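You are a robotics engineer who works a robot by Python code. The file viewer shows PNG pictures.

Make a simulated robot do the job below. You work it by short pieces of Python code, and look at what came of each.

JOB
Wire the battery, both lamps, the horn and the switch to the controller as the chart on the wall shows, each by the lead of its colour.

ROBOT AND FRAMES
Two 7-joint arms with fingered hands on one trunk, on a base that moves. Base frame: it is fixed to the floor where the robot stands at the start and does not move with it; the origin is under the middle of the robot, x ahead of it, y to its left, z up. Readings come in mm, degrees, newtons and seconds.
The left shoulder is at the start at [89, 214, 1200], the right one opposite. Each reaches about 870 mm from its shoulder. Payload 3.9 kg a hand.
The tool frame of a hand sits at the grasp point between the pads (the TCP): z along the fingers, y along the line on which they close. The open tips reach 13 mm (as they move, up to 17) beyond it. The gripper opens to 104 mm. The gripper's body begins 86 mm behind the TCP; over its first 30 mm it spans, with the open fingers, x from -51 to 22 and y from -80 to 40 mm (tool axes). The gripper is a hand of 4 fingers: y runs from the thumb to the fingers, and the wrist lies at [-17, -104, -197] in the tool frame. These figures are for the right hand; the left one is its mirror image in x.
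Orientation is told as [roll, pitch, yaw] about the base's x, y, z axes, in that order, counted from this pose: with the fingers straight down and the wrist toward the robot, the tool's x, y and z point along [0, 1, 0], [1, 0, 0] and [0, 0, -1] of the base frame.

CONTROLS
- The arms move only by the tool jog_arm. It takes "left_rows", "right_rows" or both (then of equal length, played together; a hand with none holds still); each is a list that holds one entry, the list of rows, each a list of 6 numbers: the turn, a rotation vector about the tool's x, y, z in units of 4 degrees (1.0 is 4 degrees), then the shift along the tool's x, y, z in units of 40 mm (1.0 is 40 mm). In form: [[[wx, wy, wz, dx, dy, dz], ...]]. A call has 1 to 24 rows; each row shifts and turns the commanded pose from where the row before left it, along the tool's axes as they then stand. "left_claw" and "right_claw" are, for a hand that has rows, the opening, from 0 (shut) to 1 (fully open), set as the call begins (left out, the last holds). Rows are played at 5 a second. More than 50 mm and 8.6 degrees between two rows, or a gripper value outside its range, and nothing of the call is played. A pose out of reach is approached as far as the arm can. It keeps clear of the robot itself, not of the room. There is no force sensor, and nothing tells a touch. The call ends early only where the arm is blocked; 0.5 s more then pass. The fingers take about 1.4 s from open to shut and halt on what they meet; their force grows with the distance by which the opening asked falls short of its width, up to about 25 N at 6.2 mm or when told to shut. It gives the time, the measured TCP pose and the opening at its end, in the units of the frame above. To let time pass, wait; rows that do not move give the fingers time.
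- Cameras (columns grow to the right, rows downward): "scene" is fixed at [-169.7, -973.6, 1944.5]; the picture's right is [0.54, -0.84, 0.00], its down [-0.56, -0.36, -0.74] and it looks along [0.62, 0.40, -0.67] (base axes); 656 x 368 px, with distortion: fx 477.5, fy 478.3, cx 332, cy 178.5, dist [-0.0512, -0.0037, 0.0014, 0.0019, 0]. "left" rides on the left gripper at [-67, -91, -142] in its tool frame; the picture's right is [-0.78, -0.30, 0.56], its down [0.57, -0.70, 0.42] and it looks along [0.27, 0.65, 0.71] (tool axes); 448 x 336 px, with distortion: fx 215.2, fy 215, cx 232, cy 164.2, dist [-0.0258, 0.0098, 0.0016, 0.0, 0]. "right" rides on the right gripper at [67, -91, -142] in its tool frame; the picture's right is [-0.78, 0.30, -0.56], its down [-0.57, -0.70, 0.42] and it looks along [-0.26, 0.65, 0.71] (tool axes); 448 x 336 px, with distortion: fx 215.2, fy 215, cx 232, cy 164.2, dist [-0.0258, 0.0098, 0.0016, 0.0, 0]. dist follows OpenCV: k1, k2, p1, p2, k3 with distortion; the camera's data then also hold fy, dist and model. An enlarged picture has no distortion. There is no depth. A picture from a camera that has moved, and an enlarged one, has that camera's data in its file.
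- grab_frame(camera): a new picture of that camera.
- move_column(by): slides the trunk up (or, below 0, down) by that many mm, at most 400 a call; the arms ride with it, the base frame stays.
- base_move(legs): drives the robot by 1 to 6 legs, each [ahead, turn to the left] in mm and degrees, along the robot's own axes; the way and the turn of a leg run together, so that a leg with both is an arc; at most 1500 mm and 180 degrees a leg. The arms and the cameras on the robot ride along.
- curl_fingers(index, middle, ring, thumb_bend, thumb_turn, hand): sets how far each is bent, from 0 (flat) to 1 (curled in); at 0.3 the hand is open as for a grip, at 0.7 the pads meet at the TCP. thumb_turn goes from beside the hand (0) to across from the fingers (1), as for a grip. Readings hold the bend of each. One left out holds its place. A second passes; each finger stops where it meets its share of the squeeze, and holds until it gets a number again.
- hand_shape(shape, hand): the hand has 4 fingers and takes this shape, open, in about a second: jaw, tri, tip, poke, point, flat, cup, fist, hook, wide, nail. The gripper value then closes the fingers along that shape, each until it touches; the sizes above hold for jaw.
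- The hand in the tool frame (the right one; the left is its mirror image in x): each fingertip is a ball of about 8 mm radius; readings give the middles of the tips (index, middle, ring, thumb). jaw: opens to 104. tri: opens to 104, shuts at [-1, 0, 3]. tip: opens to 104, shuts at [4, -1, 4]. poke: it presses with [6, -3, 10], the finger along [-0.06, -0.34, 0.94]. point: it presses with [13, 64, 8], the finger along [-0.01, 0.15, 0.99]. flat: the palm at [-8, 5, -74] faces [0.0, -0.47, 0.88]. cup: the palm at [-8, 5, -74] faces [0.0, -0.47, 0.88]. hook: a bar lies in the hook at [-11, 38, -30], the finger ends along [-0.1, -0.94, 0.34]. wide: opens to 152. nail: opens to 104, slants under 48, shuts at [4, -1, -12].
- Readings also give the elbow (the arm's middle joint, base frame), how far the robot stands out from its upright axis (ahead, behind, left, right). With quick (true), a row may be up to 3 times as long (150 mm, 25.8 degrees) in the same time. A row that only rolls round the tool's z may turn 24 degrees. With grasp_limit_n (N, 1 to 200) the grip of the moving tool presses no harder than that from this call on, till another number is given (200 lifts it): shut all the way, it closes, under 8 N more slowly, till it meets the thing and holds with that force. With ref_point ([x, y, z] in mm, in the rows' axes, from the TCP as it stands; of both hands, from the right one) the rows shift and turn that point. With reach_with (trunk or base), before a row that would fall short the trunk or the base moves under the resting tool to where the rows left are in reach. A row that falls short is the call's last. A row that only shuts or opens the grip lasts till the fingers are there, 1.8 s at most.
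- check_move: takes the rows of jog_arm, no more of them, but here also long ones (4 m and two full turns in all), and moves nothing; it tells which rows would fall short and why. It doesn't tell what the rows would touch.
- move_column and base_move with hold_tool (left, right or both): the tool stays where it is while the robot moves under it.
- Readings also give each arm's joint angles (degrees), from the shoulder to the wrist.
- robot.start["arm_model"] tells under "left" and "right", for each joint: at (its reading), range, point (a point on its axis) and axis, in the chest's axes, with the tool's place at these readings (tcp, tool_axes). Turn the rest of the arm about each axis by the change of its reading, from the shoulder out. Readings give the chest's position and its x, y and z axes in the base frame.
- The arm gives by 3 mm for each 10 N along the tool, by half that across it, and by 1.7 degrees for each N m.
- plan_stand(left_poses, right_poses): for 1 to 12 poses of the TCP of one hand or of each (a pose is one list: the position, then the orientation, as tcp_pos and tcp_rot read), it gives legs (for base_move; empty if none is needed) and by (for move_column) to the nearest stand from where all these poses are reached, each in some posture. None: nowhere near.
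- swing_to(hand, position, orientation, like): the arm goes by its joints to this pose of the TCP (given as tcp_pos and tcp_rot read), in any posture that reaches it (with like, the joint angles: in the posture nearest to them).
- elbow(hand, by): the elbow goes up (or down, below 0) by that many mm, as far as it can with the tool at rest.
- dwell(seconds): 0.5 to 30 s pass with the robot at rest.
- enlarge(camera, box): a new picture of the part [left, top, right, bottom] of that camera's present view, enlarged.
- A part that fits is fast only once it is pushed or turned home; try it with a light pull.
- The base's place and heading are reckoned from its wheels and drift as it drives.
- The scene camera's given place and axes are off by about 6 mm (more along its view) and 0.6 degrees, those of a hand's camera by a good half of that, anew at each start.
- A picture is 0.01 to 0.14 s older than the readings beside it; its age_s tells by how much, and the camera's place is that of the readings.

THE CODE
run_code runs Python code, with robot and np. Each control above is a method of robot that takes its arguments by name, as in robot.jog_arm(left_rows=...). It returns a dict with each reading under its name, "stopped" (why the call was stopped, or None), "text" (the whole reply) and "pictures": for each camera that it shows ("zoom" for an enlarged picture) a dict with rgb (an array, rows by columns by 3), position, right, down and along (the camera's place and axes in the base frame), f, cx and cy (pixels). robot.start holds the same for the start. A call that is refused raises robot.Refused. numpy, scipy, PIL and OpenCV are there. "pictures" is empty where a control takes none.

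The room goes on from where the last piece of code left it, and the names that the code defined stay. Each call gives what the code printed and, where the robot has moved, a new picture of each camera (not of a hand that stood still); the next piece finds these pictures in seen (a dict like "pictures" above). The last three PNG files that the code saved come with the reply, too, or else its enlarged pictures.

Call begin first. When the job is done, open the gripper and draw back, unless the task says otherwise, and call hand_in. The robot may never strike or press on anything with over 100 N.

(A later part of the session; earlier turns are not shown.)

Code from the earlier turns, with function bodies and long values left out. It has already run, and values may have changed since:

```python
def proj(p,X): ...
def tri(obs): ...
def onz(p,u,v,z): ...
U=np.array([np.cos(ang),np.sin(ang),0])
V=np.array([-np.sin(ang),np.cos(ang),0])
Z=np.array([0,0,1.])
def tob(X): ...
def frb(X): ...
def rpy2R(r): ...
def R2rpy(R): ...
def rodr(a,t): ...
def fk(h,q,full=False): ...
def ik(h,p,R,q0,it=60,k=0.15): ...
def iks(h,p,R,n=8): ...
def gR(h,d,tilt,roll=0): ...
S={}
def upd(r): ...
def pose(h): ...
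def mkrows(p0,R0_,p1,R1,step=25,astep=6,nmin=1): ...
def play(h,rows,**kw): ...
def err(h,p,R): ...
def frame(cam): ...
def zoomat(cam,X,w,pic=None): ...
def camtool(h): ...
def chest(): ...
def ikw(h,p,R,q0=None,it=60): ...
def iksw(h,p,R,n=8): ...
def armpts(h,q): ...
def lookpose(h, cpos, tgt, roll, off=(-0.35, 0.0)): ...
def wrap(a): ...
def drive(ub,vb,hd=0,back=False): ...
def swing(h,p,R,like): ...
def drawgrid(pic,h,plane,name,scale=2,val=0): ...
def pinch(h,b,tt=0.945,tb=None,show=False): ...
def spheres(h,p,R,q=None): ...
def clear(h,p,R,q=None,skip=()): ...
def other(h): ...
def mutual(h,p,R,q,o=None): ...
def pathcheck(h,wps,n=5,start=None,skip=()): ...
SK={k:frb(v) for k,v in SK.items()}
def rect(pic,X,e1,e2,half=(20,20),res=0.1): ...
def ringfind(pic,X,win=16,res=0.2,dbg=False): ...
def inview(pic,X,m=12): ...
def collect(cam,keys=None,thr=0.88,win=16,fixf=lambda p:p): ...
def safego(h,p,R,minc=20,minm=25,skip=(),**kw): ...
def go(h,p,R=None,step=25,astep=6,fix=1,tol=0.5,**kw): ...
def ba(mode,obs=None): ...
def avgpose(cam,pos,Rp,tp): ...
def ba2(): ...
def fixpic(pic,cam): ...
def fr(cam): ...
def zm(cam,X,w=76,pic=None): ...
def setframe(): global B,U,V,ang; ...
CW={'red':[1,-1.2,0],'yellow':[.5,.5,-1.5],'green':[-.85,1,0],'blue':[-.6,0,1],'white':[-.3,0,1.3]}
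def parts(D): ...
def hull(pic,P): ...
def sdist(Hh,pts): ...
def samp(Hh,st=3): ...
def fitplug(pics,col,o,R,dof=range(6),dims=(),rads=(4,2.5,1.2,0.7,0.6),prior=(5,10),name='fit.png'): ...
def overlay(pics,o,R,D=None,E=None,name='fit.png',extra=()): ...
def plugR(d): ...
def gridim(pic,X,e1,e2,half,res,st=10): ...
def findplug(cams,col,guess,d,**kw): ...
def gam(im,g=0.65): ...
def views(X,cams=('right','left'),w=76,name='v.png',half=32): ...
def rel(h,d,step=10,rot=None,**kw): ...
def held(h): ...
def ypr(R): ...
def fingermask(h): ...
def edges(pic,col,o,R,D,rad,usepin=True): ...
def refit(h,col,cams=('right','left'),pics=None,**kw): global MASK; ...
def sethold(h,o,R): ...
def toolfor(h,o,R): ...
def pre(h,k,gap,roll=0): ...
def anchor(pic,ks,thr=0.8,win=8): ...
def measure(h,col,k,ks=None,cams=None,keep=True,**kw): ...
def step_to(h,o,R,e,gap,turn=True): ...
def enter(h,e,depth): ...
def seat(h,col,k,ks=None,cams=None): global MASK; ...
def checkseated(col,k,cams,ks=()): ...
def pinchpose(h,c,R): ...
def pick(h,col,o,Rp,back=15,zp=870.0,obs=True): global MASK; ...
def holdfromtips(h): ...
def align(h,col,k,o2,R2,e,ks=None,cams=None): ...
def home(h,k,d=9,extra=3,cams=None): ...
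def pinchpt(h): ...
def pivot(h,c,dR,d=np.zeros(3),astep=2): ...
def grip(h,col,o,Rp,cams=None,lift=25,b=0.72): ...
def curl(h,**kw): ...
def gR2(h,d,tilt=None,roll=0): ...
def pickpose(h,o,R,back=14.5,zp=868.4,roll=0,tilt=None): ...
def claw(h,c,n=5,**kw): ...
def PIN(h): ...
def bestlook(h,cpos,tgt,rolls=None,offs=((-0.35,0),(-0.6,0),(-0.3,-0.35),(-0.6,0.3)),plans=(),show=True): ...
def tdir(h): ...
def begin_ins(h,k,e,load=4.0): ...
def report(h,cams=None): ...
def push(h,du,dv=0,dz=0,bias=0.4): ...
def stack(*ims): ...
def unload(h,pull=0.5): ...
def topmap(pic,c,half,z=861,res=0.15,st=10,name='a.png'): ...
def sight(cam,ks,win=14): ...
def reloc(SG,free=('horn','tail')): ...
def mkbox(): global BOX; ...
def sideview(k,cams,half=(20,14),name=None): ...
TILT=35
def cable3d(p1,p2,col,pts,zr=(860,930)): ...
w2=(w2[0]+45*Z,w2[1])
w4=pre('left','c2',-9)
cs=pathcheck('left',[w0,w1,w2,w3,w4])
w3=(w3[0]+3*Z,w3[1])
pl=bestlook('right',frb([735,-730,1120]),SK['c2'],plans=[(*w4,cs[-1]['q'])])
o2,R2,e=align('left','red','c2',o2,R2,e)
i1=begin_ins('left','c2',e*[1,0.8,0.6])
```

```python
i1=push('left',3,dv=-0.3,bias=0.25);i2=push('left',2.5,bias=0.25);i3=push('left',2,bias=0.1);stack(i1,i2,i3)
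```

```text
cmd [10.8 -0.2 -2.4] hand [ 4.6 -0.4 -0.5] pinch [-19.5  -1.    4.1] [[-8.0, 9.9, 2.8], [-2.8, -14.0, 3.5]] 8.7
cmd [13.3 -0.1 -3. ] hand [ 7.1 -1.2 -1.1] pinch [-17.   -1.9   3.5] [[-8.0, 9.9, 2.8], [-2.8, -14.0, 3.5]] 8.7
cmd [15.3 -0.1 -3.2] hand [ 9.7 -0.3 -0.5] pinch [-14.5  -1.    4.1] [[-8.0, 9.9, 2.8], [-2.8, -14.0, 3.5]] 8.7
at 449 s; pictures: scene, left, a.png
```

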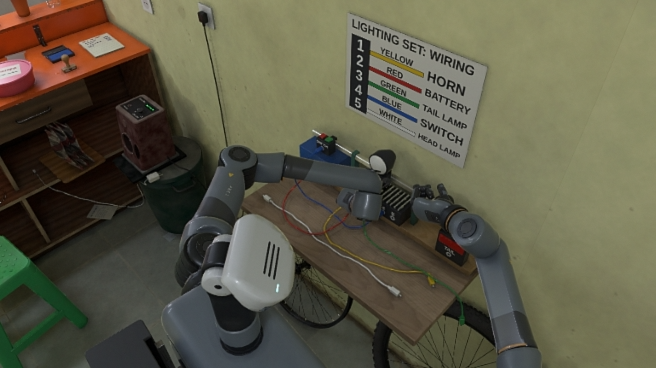

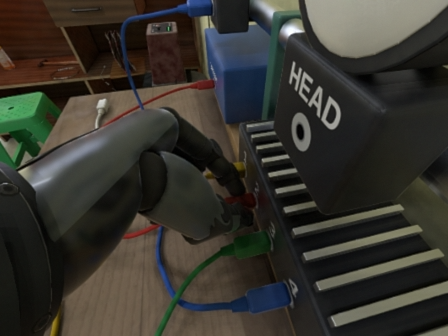

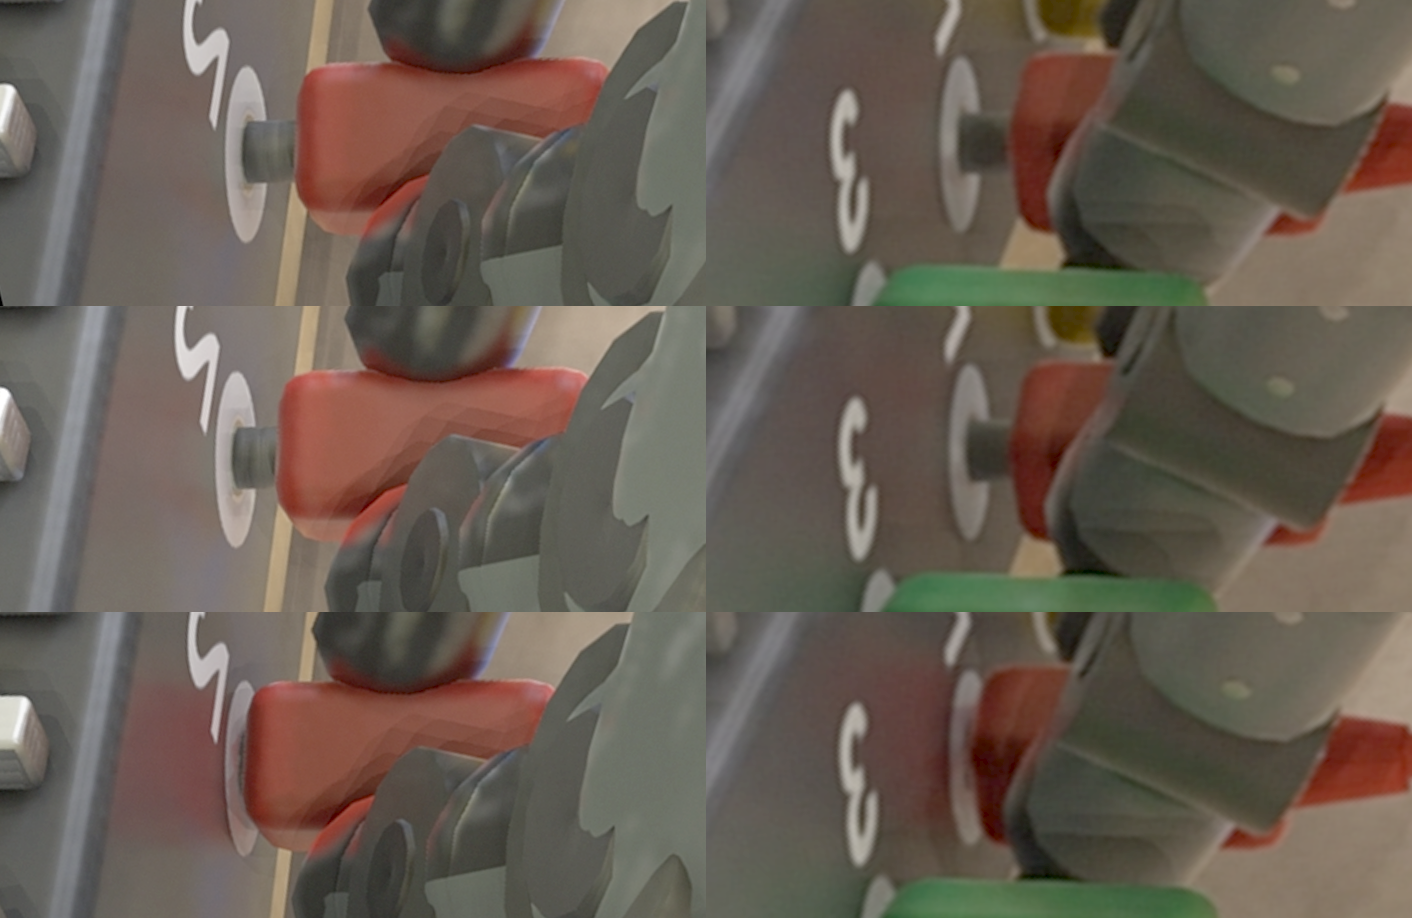

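```python
i0=push('left',1.6,dz=0.3,bias=0.0);i1=push('left',1.3,bias=0.0);i2=unload('left')
pinch('left',0.66,tb=0.635,tt=0.95,show=True);t=tdir('left')
rel('left',-22*t-5*U,step=5);rel('left',-45*U+35*Z,step=15)
stack(i0,i1,i2,sideview('c2',('left','right'),half=(30,13)))
```

```text
cmd [16.9 -0.1 -2.9] hand [10.3 -0.  -1.2] pinch [-13.8  -0.6   3.4] [[-8.0, 9.9, 2.8], [-2.8, -14.0, 3.5]] 8.7
cmd [18.2 -0.1 -2.9] hand [10.8  0.1 -1. ] pinch [-13.3  -0.6   3.6] [[-8.0, 9.9, 2.8], [-2.8, -14.0, 3.5]] 9.0
cmd [10.3  0.1 -1. ] hand [ 8.8 -1.8 -1.4] pinch [-14.7  -2.5   3.5] [[-8.0, 9.9, 2.8], [-4.2, -14.2, 3.7]] 9.1
left [0.67, 0.93, 0.95, 0.62, 1.0] [-7.7, 14.5, 1.5] [1.5, -20.2, 3.1] 21.3
at 456 s; pictures: scene, left, a.png
```

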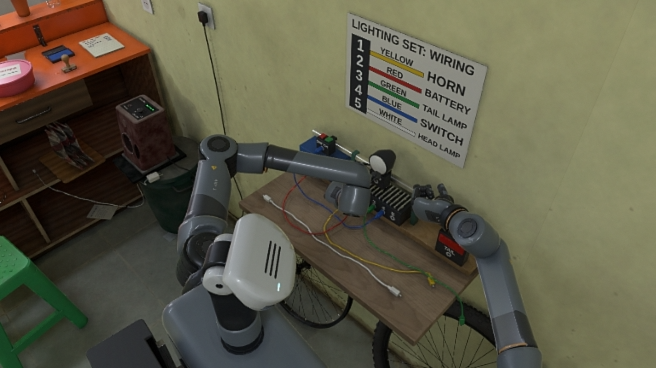

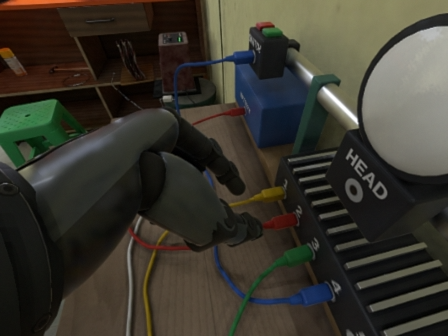

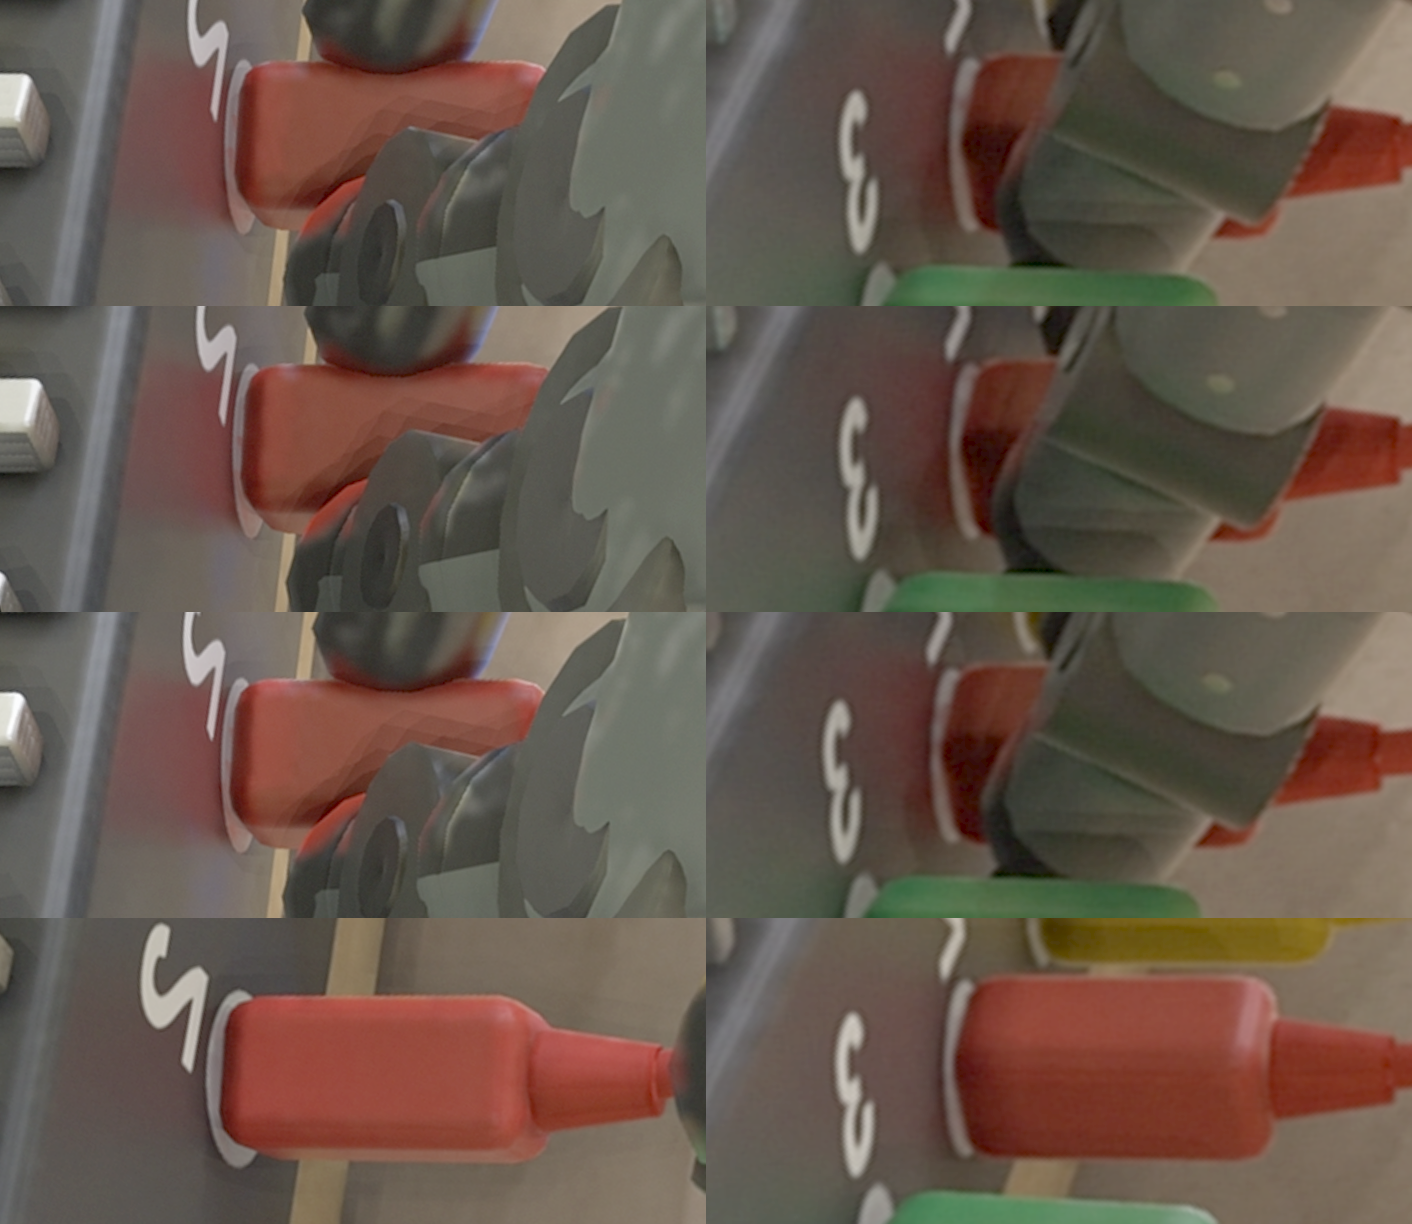

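```python
pR_,RR_=pose('right');print(safego('right',pR_-200*V-80*U,RR_))
pl=bestlook('right',frb([675,-920,990]),frb([665,-585,870]),offs=((-0.35,0),(-0.5,0)));print(tob(pl[0]),safego('right',*pl))
print(safego('left',frb([700,-450,990]),gR('left',frb([1,-1,0]),TILT),step=25))
print(safego('left',frb([670,-535,950]),gR('left',-V,TILT),step=25))
pinch('left',0.60,tt=0.93,show=True);pinch('left',0.638,tb=0.637,tt=0.94,show=True)
o,Rp=findplug(['left'],'white',(662,-585),-V,rads=(5,4,2.5,1.2,0.7))
```

```text
True
look right (-140, (-0.35, 0), 109.5, 259.6, 42, 28)
[ 647.1 -740.6  993.4] True
True
True
left [0.6, 0.93, 0.95, 0.6, 0.95] [-8.9, 21.1, 4.6] [-9.0, -22.7, 2.9] 29.1
left [0.63, 0.93, 0.95, 0.62, 0.96] [-9.0, 16.7, 3.7] [-8.3, -19.2, 2.9] 21.3
white front [ 663.7 -596.4  865.2] ypr [-89.1   0.    0. ] {'n': [(101, 31)], 'med': 0.46, 'inl': 0.95}
at 465 s; pictures: scene, right, left, fit.png
```

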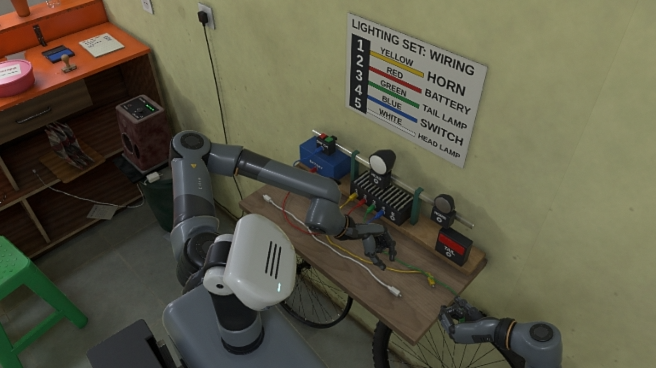

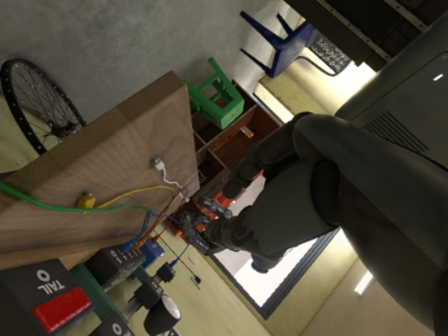

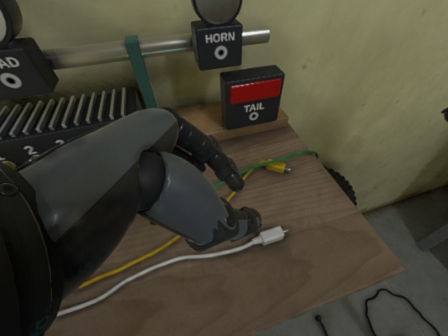

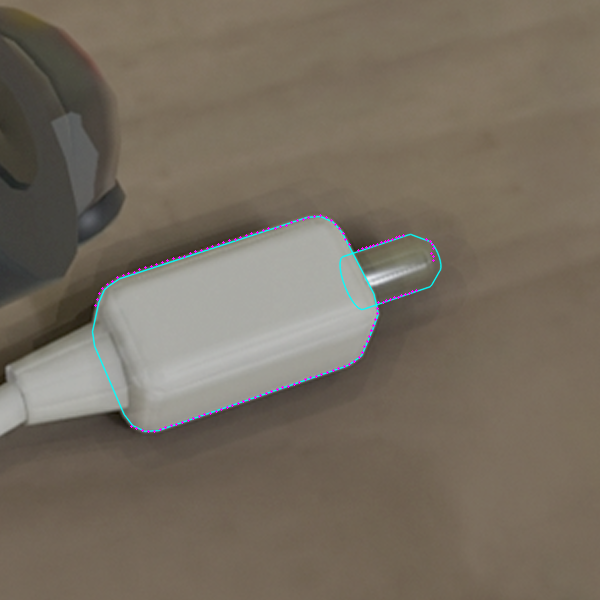

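```python
o,Rp=pick('left','white',o,Rp,back=18,zp=870.0);_=views(o-Rp[:,0]*10,cams=('left','right'),name='a.png');print(S['left_joint angles'],S['left_fingertips'][::3])
```

```text
[{'err': 0.0, 'marg': 21, 'clear': (31.9, 0, 4), 'mut': 156.8, 'q': array([  50.,   76.,  -63.,  121., -134.,   37.,  -86.])}, {'err': 0.0, 'marg': 23, 'clear': (1.9, 0, 4), 'mut': 159.7, 'q': array([  36.,   71.,  -52.,  119., -137.,   39.,  -93.])}]
refit [ 665.  -596.6  865.2] [-89.5   0.    0. ] {'n': [(36, 48)], 'med': 0.24, 'inl': 1.0} move [  0.2   1.2 -12.8]
down [-0.4  0.4 -0.7]
[60.9, 74.3, -79.3, 119.4, -145.3, 33.2, -71.6] [[-9.0, 16.7, 3.7], [-9.5, -18.1, 2.9]]
at 469 s; pictures: scene, left, fit.png, a.png
```

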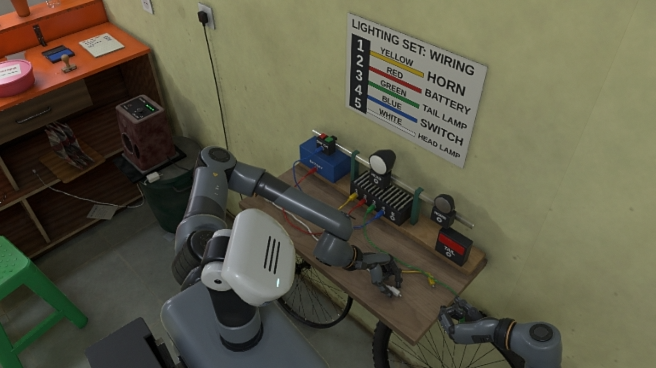

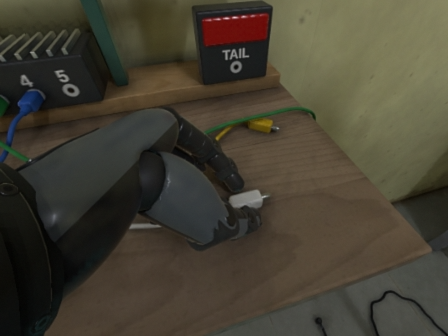

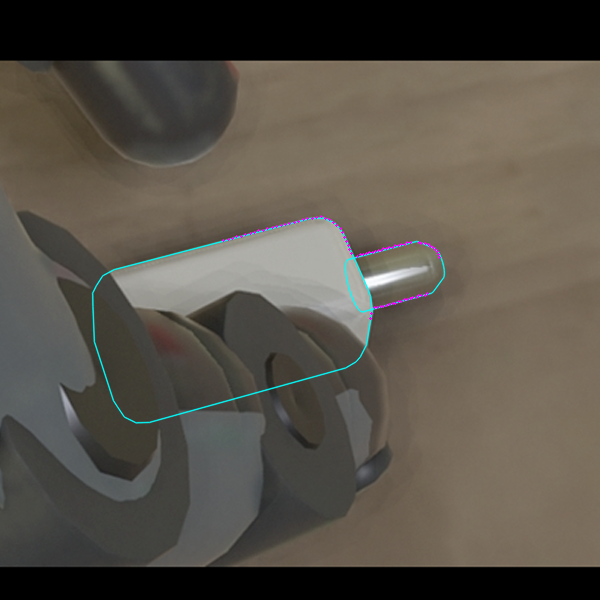

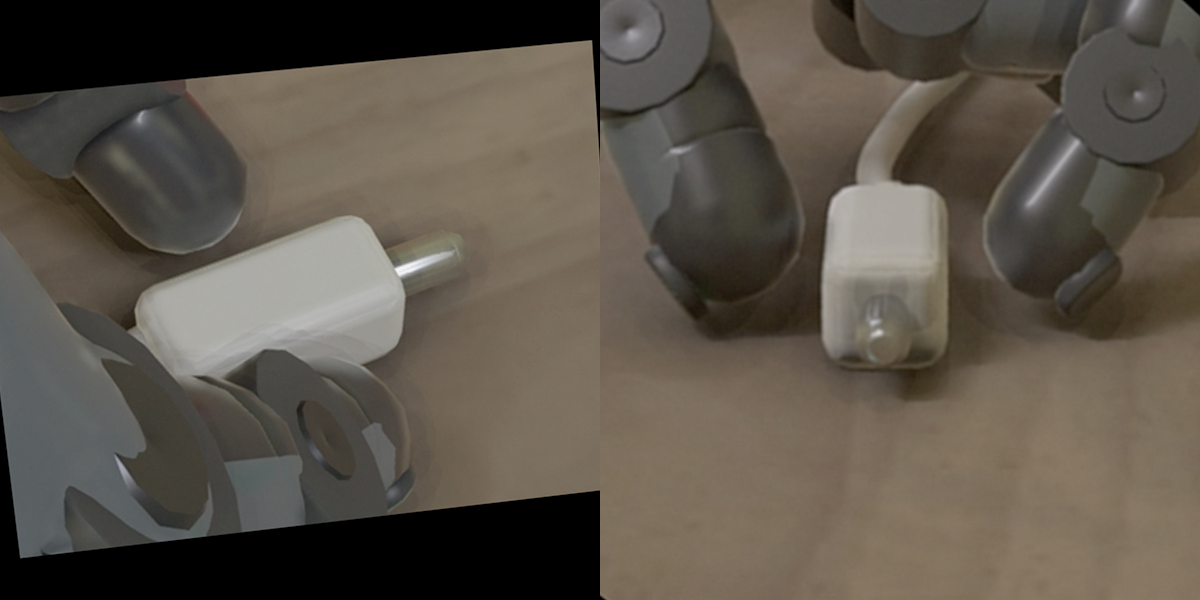

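```python
yv=pose('left')[1][:,1];rel('left',-0.6*yv+0.5*Rp[:,0]);pinch('left',0.8,tt=0.94,show=True);_=views(o-Rp[:,0]*10,cams=('left','right'),name='b.png')
sethold('left',o,Rp);holdfromtips('left');rel('left',22*Z,step=6);print(S['left_finger_gap'],S['left_fingertips'][::3])
_=views(held('left')[0]-Rp[:,0]*10,cams=('left','right'),name='c.png')
w0=toolfor('left',frb([720,-590,940]),plugR(frb([1,-1,0])));w1=toolfor('left',frb([780,-520,975]),plugR(U-0.1*V));w2=pre('left','c5',35);w2=(w2[0]+55*Z,w2[1]);w3=pre('left','c5',17);w4=pre('left','c5',-9)
cs=pathcheck('left',[w0,w1,w2,w3,w4])
for c in cs:print(c)
```

```text
left [0.71, 0.93, 0.95, 0.68, 0.97] [-8.5, 8.4, 1.6] [-6.4, -16.5, 4.1] 9.3
9.4 [[-8.5, 8.4, 1.6], [-3.1, -14.8, 4.1]]
{'err': 0.0, 'marg': 17, 'clear': (35.2, 0, 4), 'mut': 126.8, 'q': array([  84.,   61.,  -85.,  121., -139.,   82.,  -29.])}
{'err': 0.0, 'marg': 25, 'clear': (66.7, 2, 4), 'mut': 119.6, 'q': array([ 110.,   46., -109.,   97., -109.,   90.,   -5.])}
{'err': 0.0, 'marg': 26, 'clear': (51.8, 2, 4), 'mut': 130.5, 'q': array([ 105.,   57., -111.,   99., -114.,   88.,   -6.])}
{'err': 0.0, 'marg': 27, 'clear': (33.8, 1, 4), 'mut': 152.3, 'q': array([  98.,   52., -110.,   92., -118.,   85.,   -5.])}
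{'err': 0.0, 'marg': 30, 'clear': (7.8, 1, 4), 'mut': 153.0, 'q': array([  96.,   50., -109.,   86., -118.,   83.,   -8.])}
at 472 s; pictures: scene, left, b.png, c.png
```

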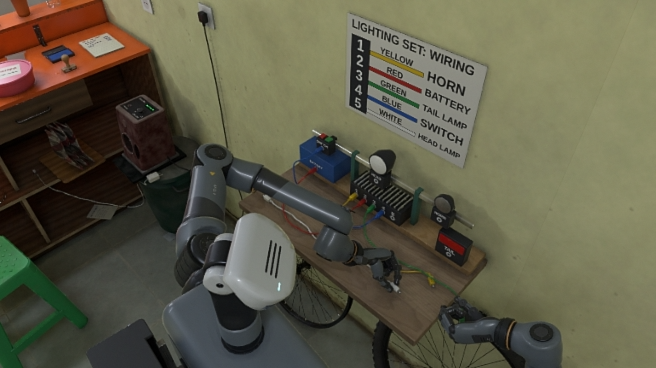

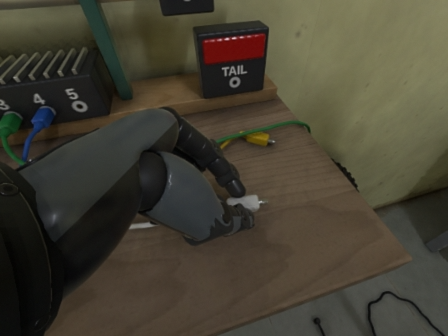

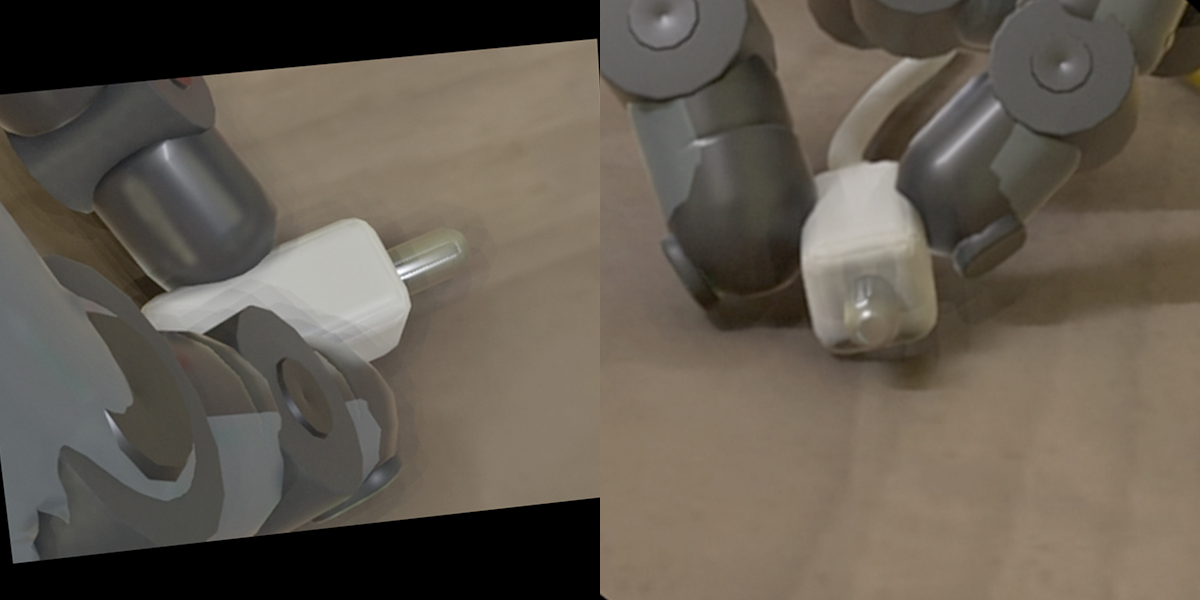

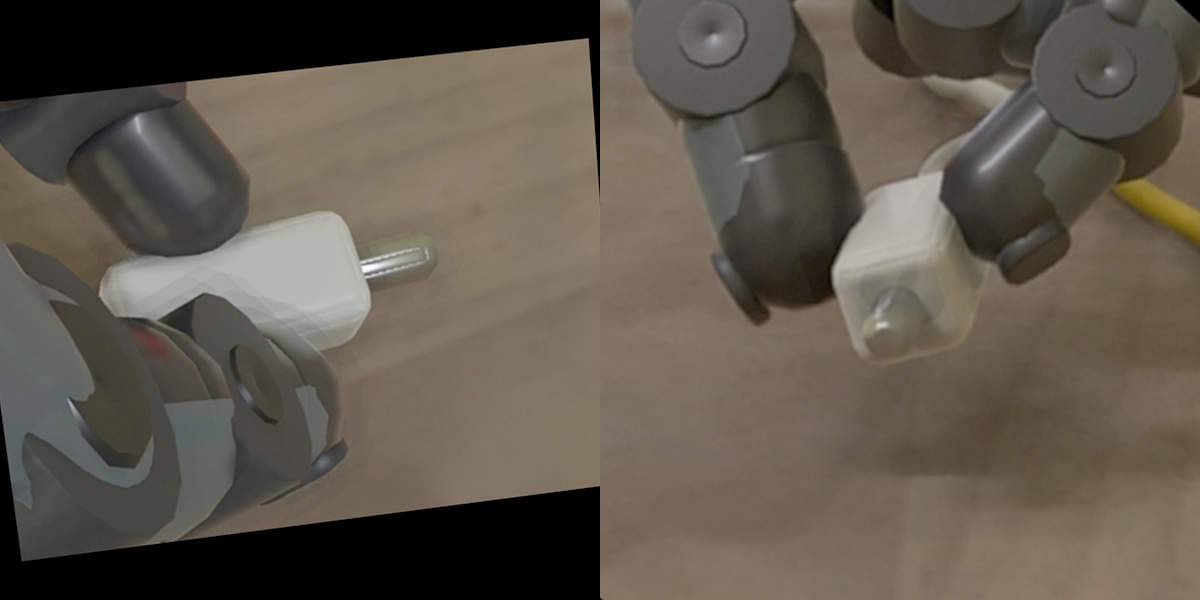

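```python
import inspect
for w in (w0,w1,w2): go('left',*w,step=15,fix=0)
print(tob(pose('left')[0]),S['left_finger_gap'])
```

```text
[ 773.1 -425.6  962.8] 9.4
at 478 s; pictures: scene, left
```

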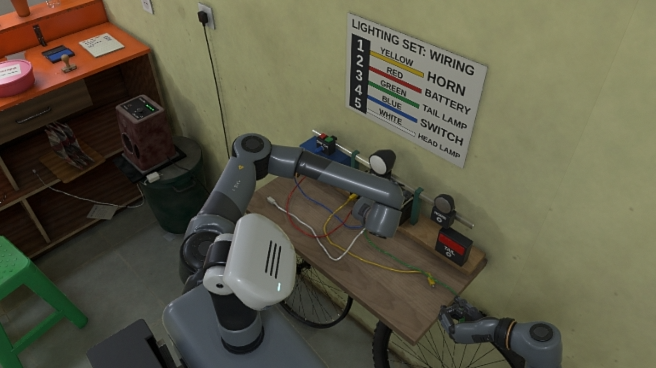

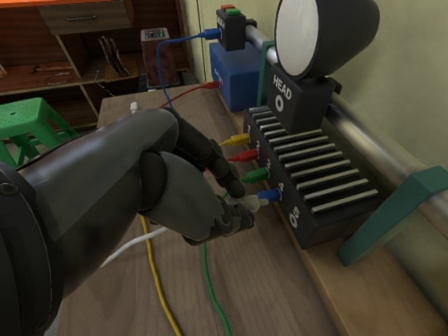

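```python
go('left',*w3,step=10,fix=0)
tg=SK['c5']-U*15
lp=bestlook('right',frb([745,-850,1000]),tg,plans=())
print(lp and pathcheck('right',[lp]))
```

```text
look right (-140, (-0.35, 0), 60.1, 75.8, 56, 15)
[{'err': 0.0, 'marg': 45, 'clear': (60.1, 2, 0), 'mut': 75.8, 'q': array([ 47.,  51., -51.,  81., -35.,  58., -11.])}]
at 479 s; pictures: scene, left
```

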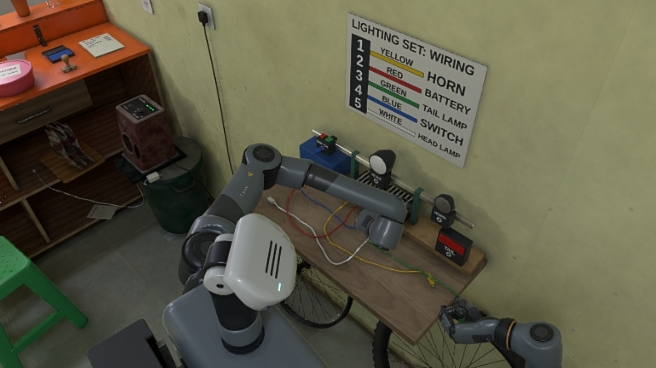

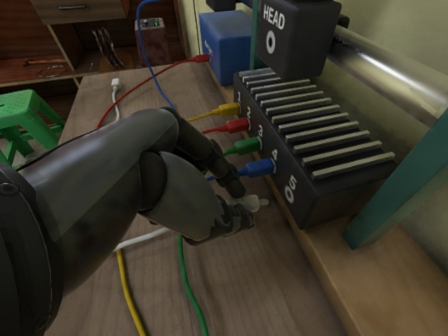

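```python
safego('right',*lp)
o2,R2,e=measure('left','white','c5',rads=(4,2.5,1.5,1,0.7,0.5))
sideview('c5',('left','right'),half=(40,20),name='s.png');
```

```text
left anchor [-0.1 -0.3 -0.2] right anchor [ 0.9 -0.5 -1.1] front [ 809.  -431.8  905.9] shift [-3.8 -2.7  4.2] ypr [-4.9  4.8 16.8] {'n': [(38, 60), (5, 18)], 'med': 0.21, 'inl': 0.93}
TIP-socket (u,v,z) [-22.81  -3.53   3.49] gap 9.4
at 481 s; pictures: scene, right, fit.png, s.png
```

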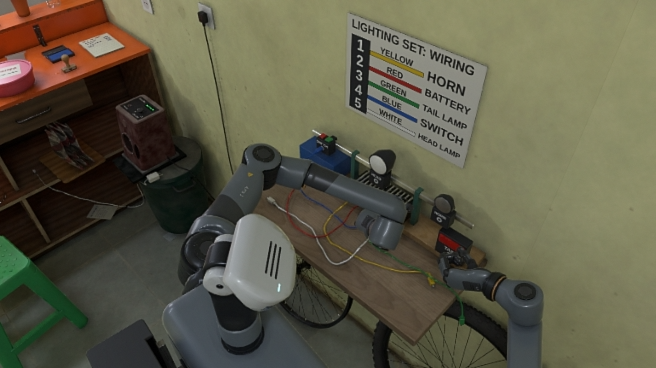

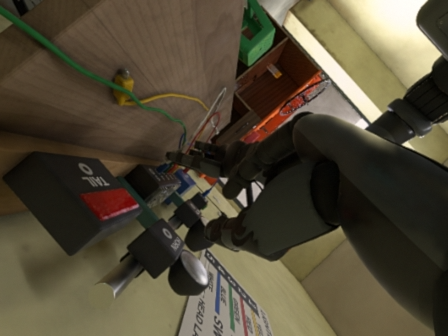

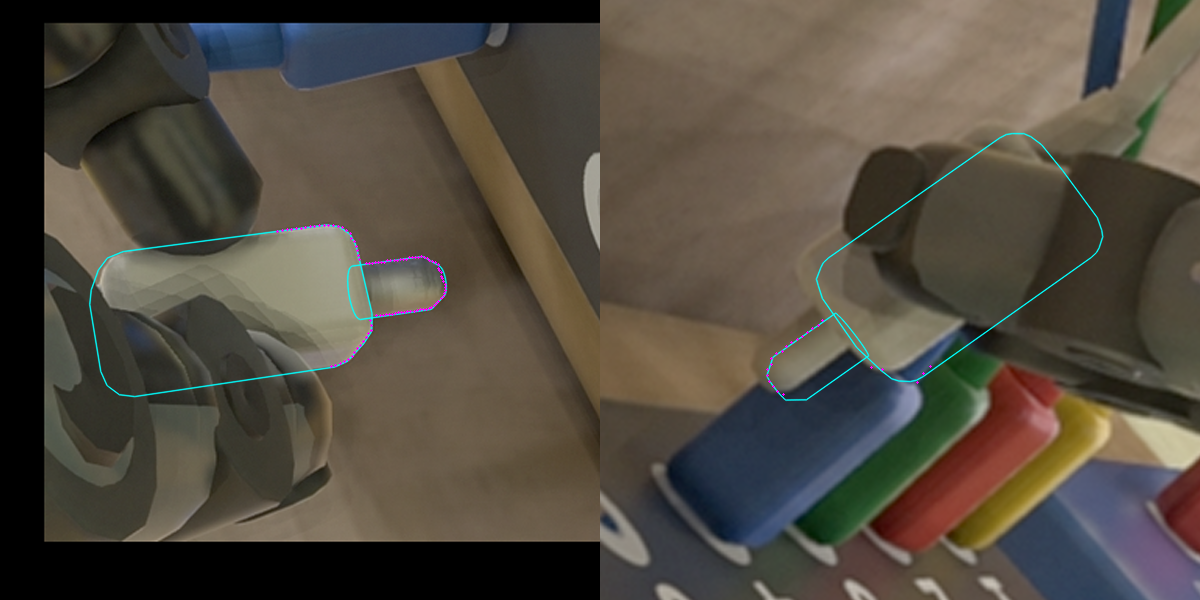

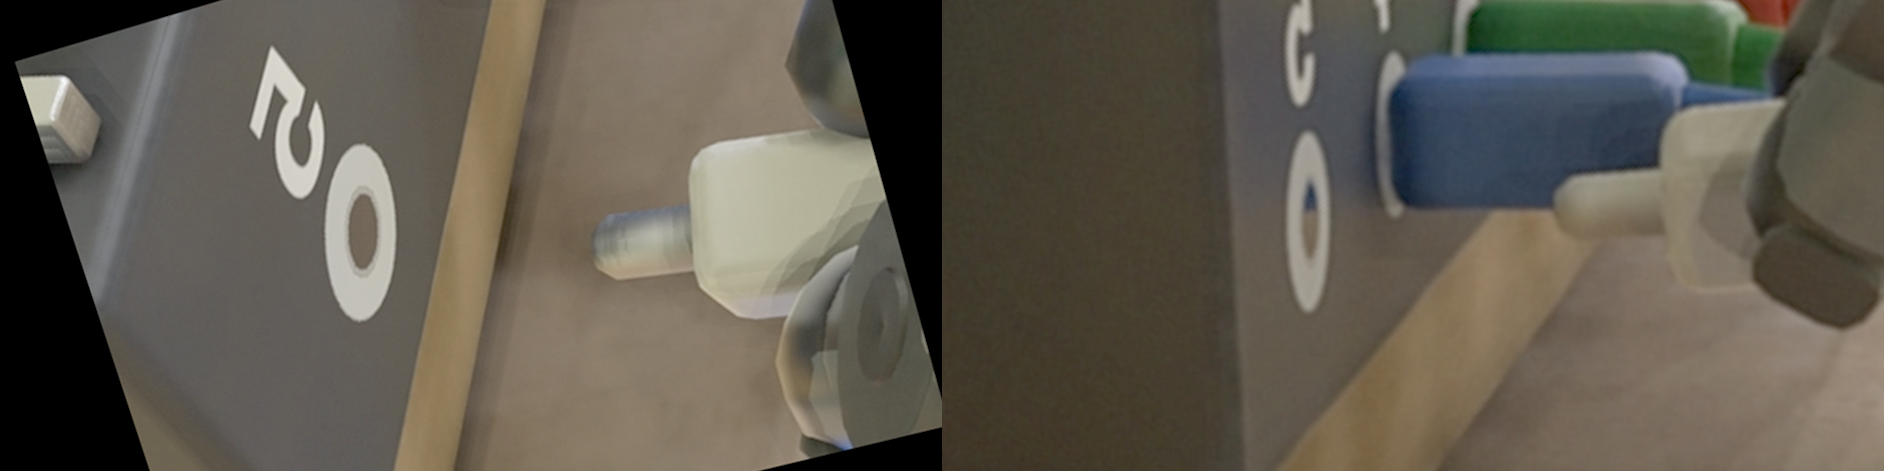

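```python
print(CW)
rel('left',frb([11,1.5,-1.0]),step=5)
o2,R2,e=measure('left','white','c5',rads=(3,2,1.5,1,0.7,0.5))
sideview('c5',('left','right'),half=(40,20),name='s.png');
```

```text
{'red': [1, -1.2, 0], 'yellow': [0.5, 0.5, -1.5], 'green': [-0.85, 1, 0], 'blue': [-0.6, 0, 1], 'white': [-0.3, 0, 1.3]}
left anchor [ 0.6 -0.4  0. ] right anchor [ 0.9 -0.5 -1.1] front [ 821.  -428.6  901. ] shift [ 1.   1.4 -3.5] ypr [-5.7  3.8 15.1] {'n': [(36, 60), (13, 30)], 'med': 0.09, 'inl': 0.99}
TIP-socket (u,v,z) [-10.82  -0.42  -1.27] gap 9.4
at 481 s; pictures: scene, left, fit.png, s.png
```

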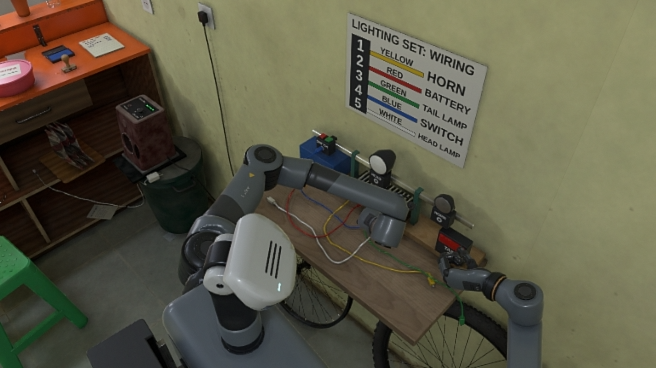

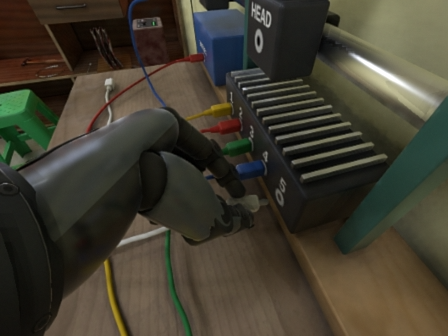

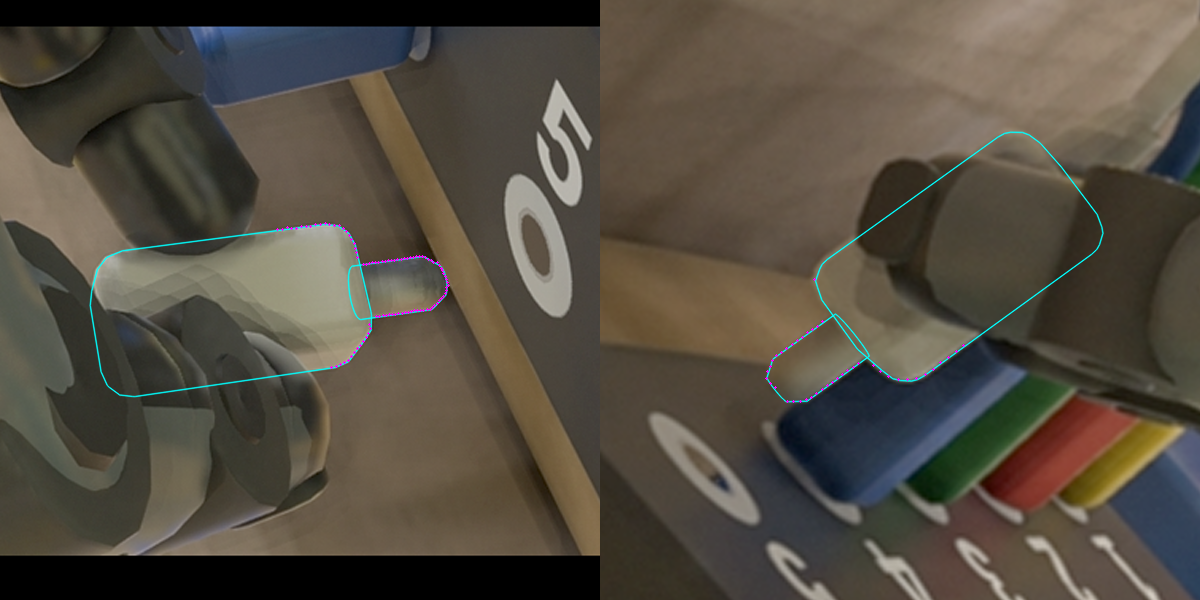

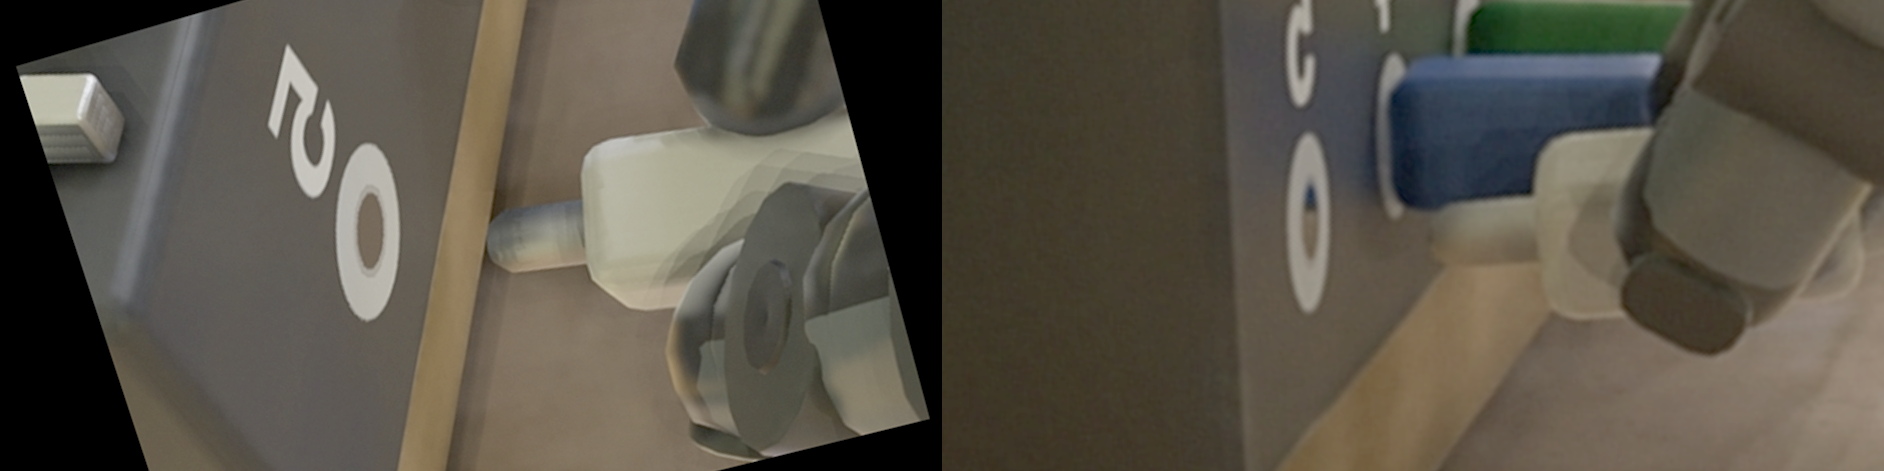

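```python
o2,R2,e=align('left','white','c5',o2,R2,e)
sideview('c5',('left','right'),half=(40,20),name='s.png');
```

```text
left anchor [-0.1 -1.  -0.7] right anchor [ 0.9 -0.5 -1.1] front [ 823.6 -429.2  902.3] shift [-0.3 -0.5 -0.8] ypr [ 0.3  0.8 14.9] {'n': [(35, 59), (10, 27)], 'med': 0.07, 'inl': 0.99}
TIP-socket (u,v,z) [-8.12 -0.06  0.51] gap 9.4
left anchor [0.3 0.1 0.2] right anchor [ 0.9 -0.5 -1.1] front [ 828.  -428.9  901.8] shift [0.3 1.2 0.2] ypr [ 0.4  0.6 15. ] {'n': [(36, 46), (10, 29)], 'med': 0.17, 'inl': 0.99}
TIP-socket (u,v,z) [-3.79  0.26 -0.01] gap 9.4
at 483 s; pictures: scene, left, fit.png, s.png
```

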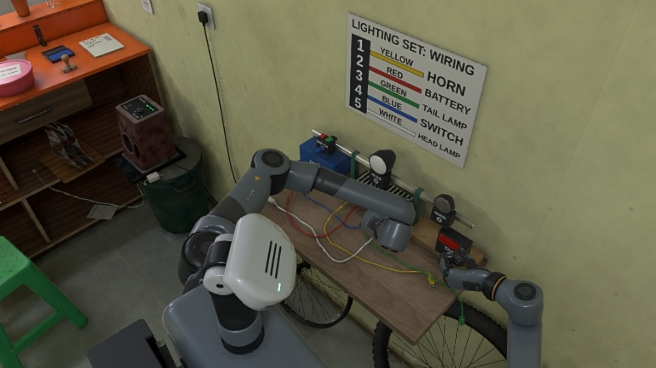

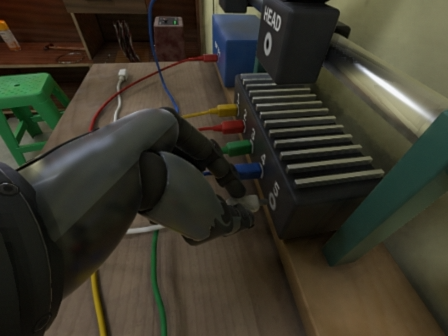

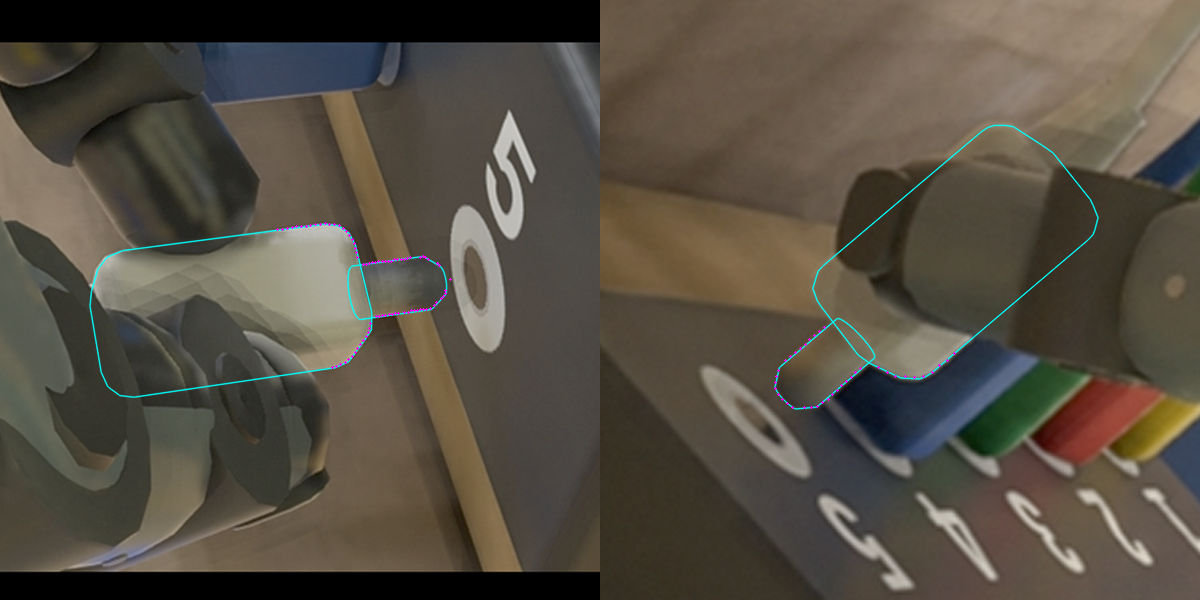

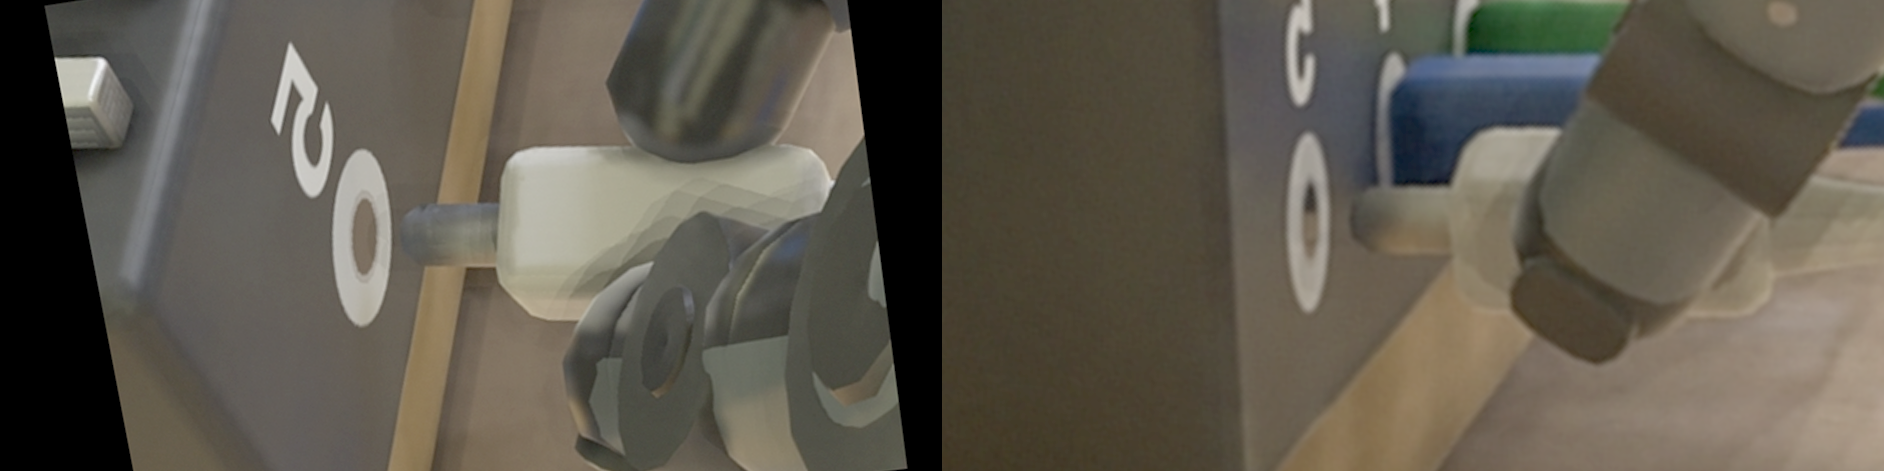

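```python
a=begin_ins('left','c5',e*[1,.8,.7]); b=push('left',3,bias=0.2); stack(a,b)
```

```text
cmd [ 7.8  0.1 -1.7] hand [ 5.  1. -1.] pinch [-21.   -1.1   4.1] [[-8.5, 8.4, 1.6], [-1.9, -14.9, 3.9]] 9.3
cmd [10.8  0.2 -2.3] hand [ 7.1 -0.3 -0.9] pinch [-19.5  -2.3   3.8] [[-8.5, 8.4, 1.6], [-0.6, -14.6, 3.9]] 9.2
at 487 s; pictures: scene, left, a.png
```

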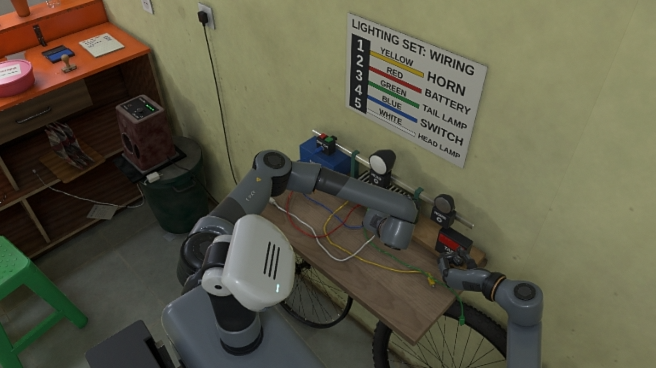

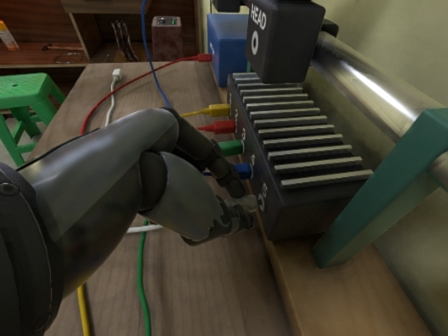

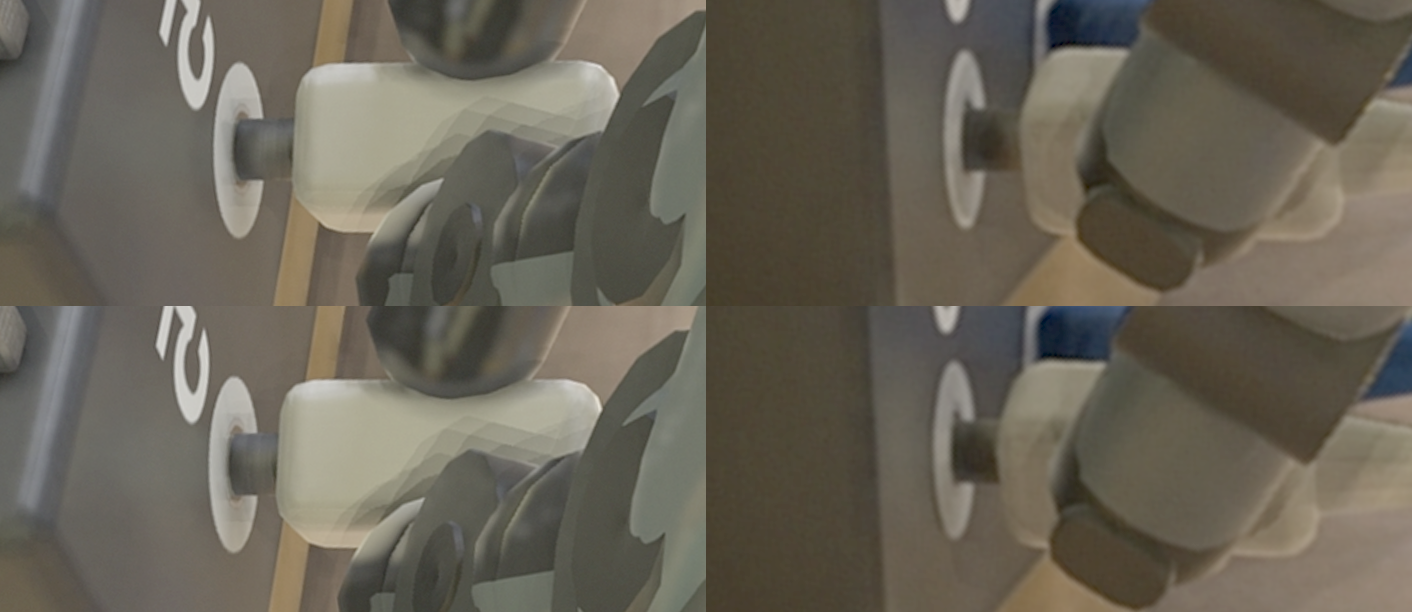

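```python
a=push('left',2.5,bias=0.2); b=push('left',2,bias=0.1); stack(a,b)
```

```text
cmd [13.3  0.2 -2.8] hand [ 7.6  1.1 -0.8] pinch [-19.6  -1.    3.5] [[-7.0, 8.3, 1.5], [-0.6, -14.6, 3.9]] 9.2
cmd [15.3  0.3 -3. ] hand [10.8  1.6 -1.7] pinch [-16.4  -0.5   2.6] [[-7.0, 8.3, 1.5], [-0.6, -14.6, 3.9]] 9.3
at 489 s; pictures: scene, left, a.png
```

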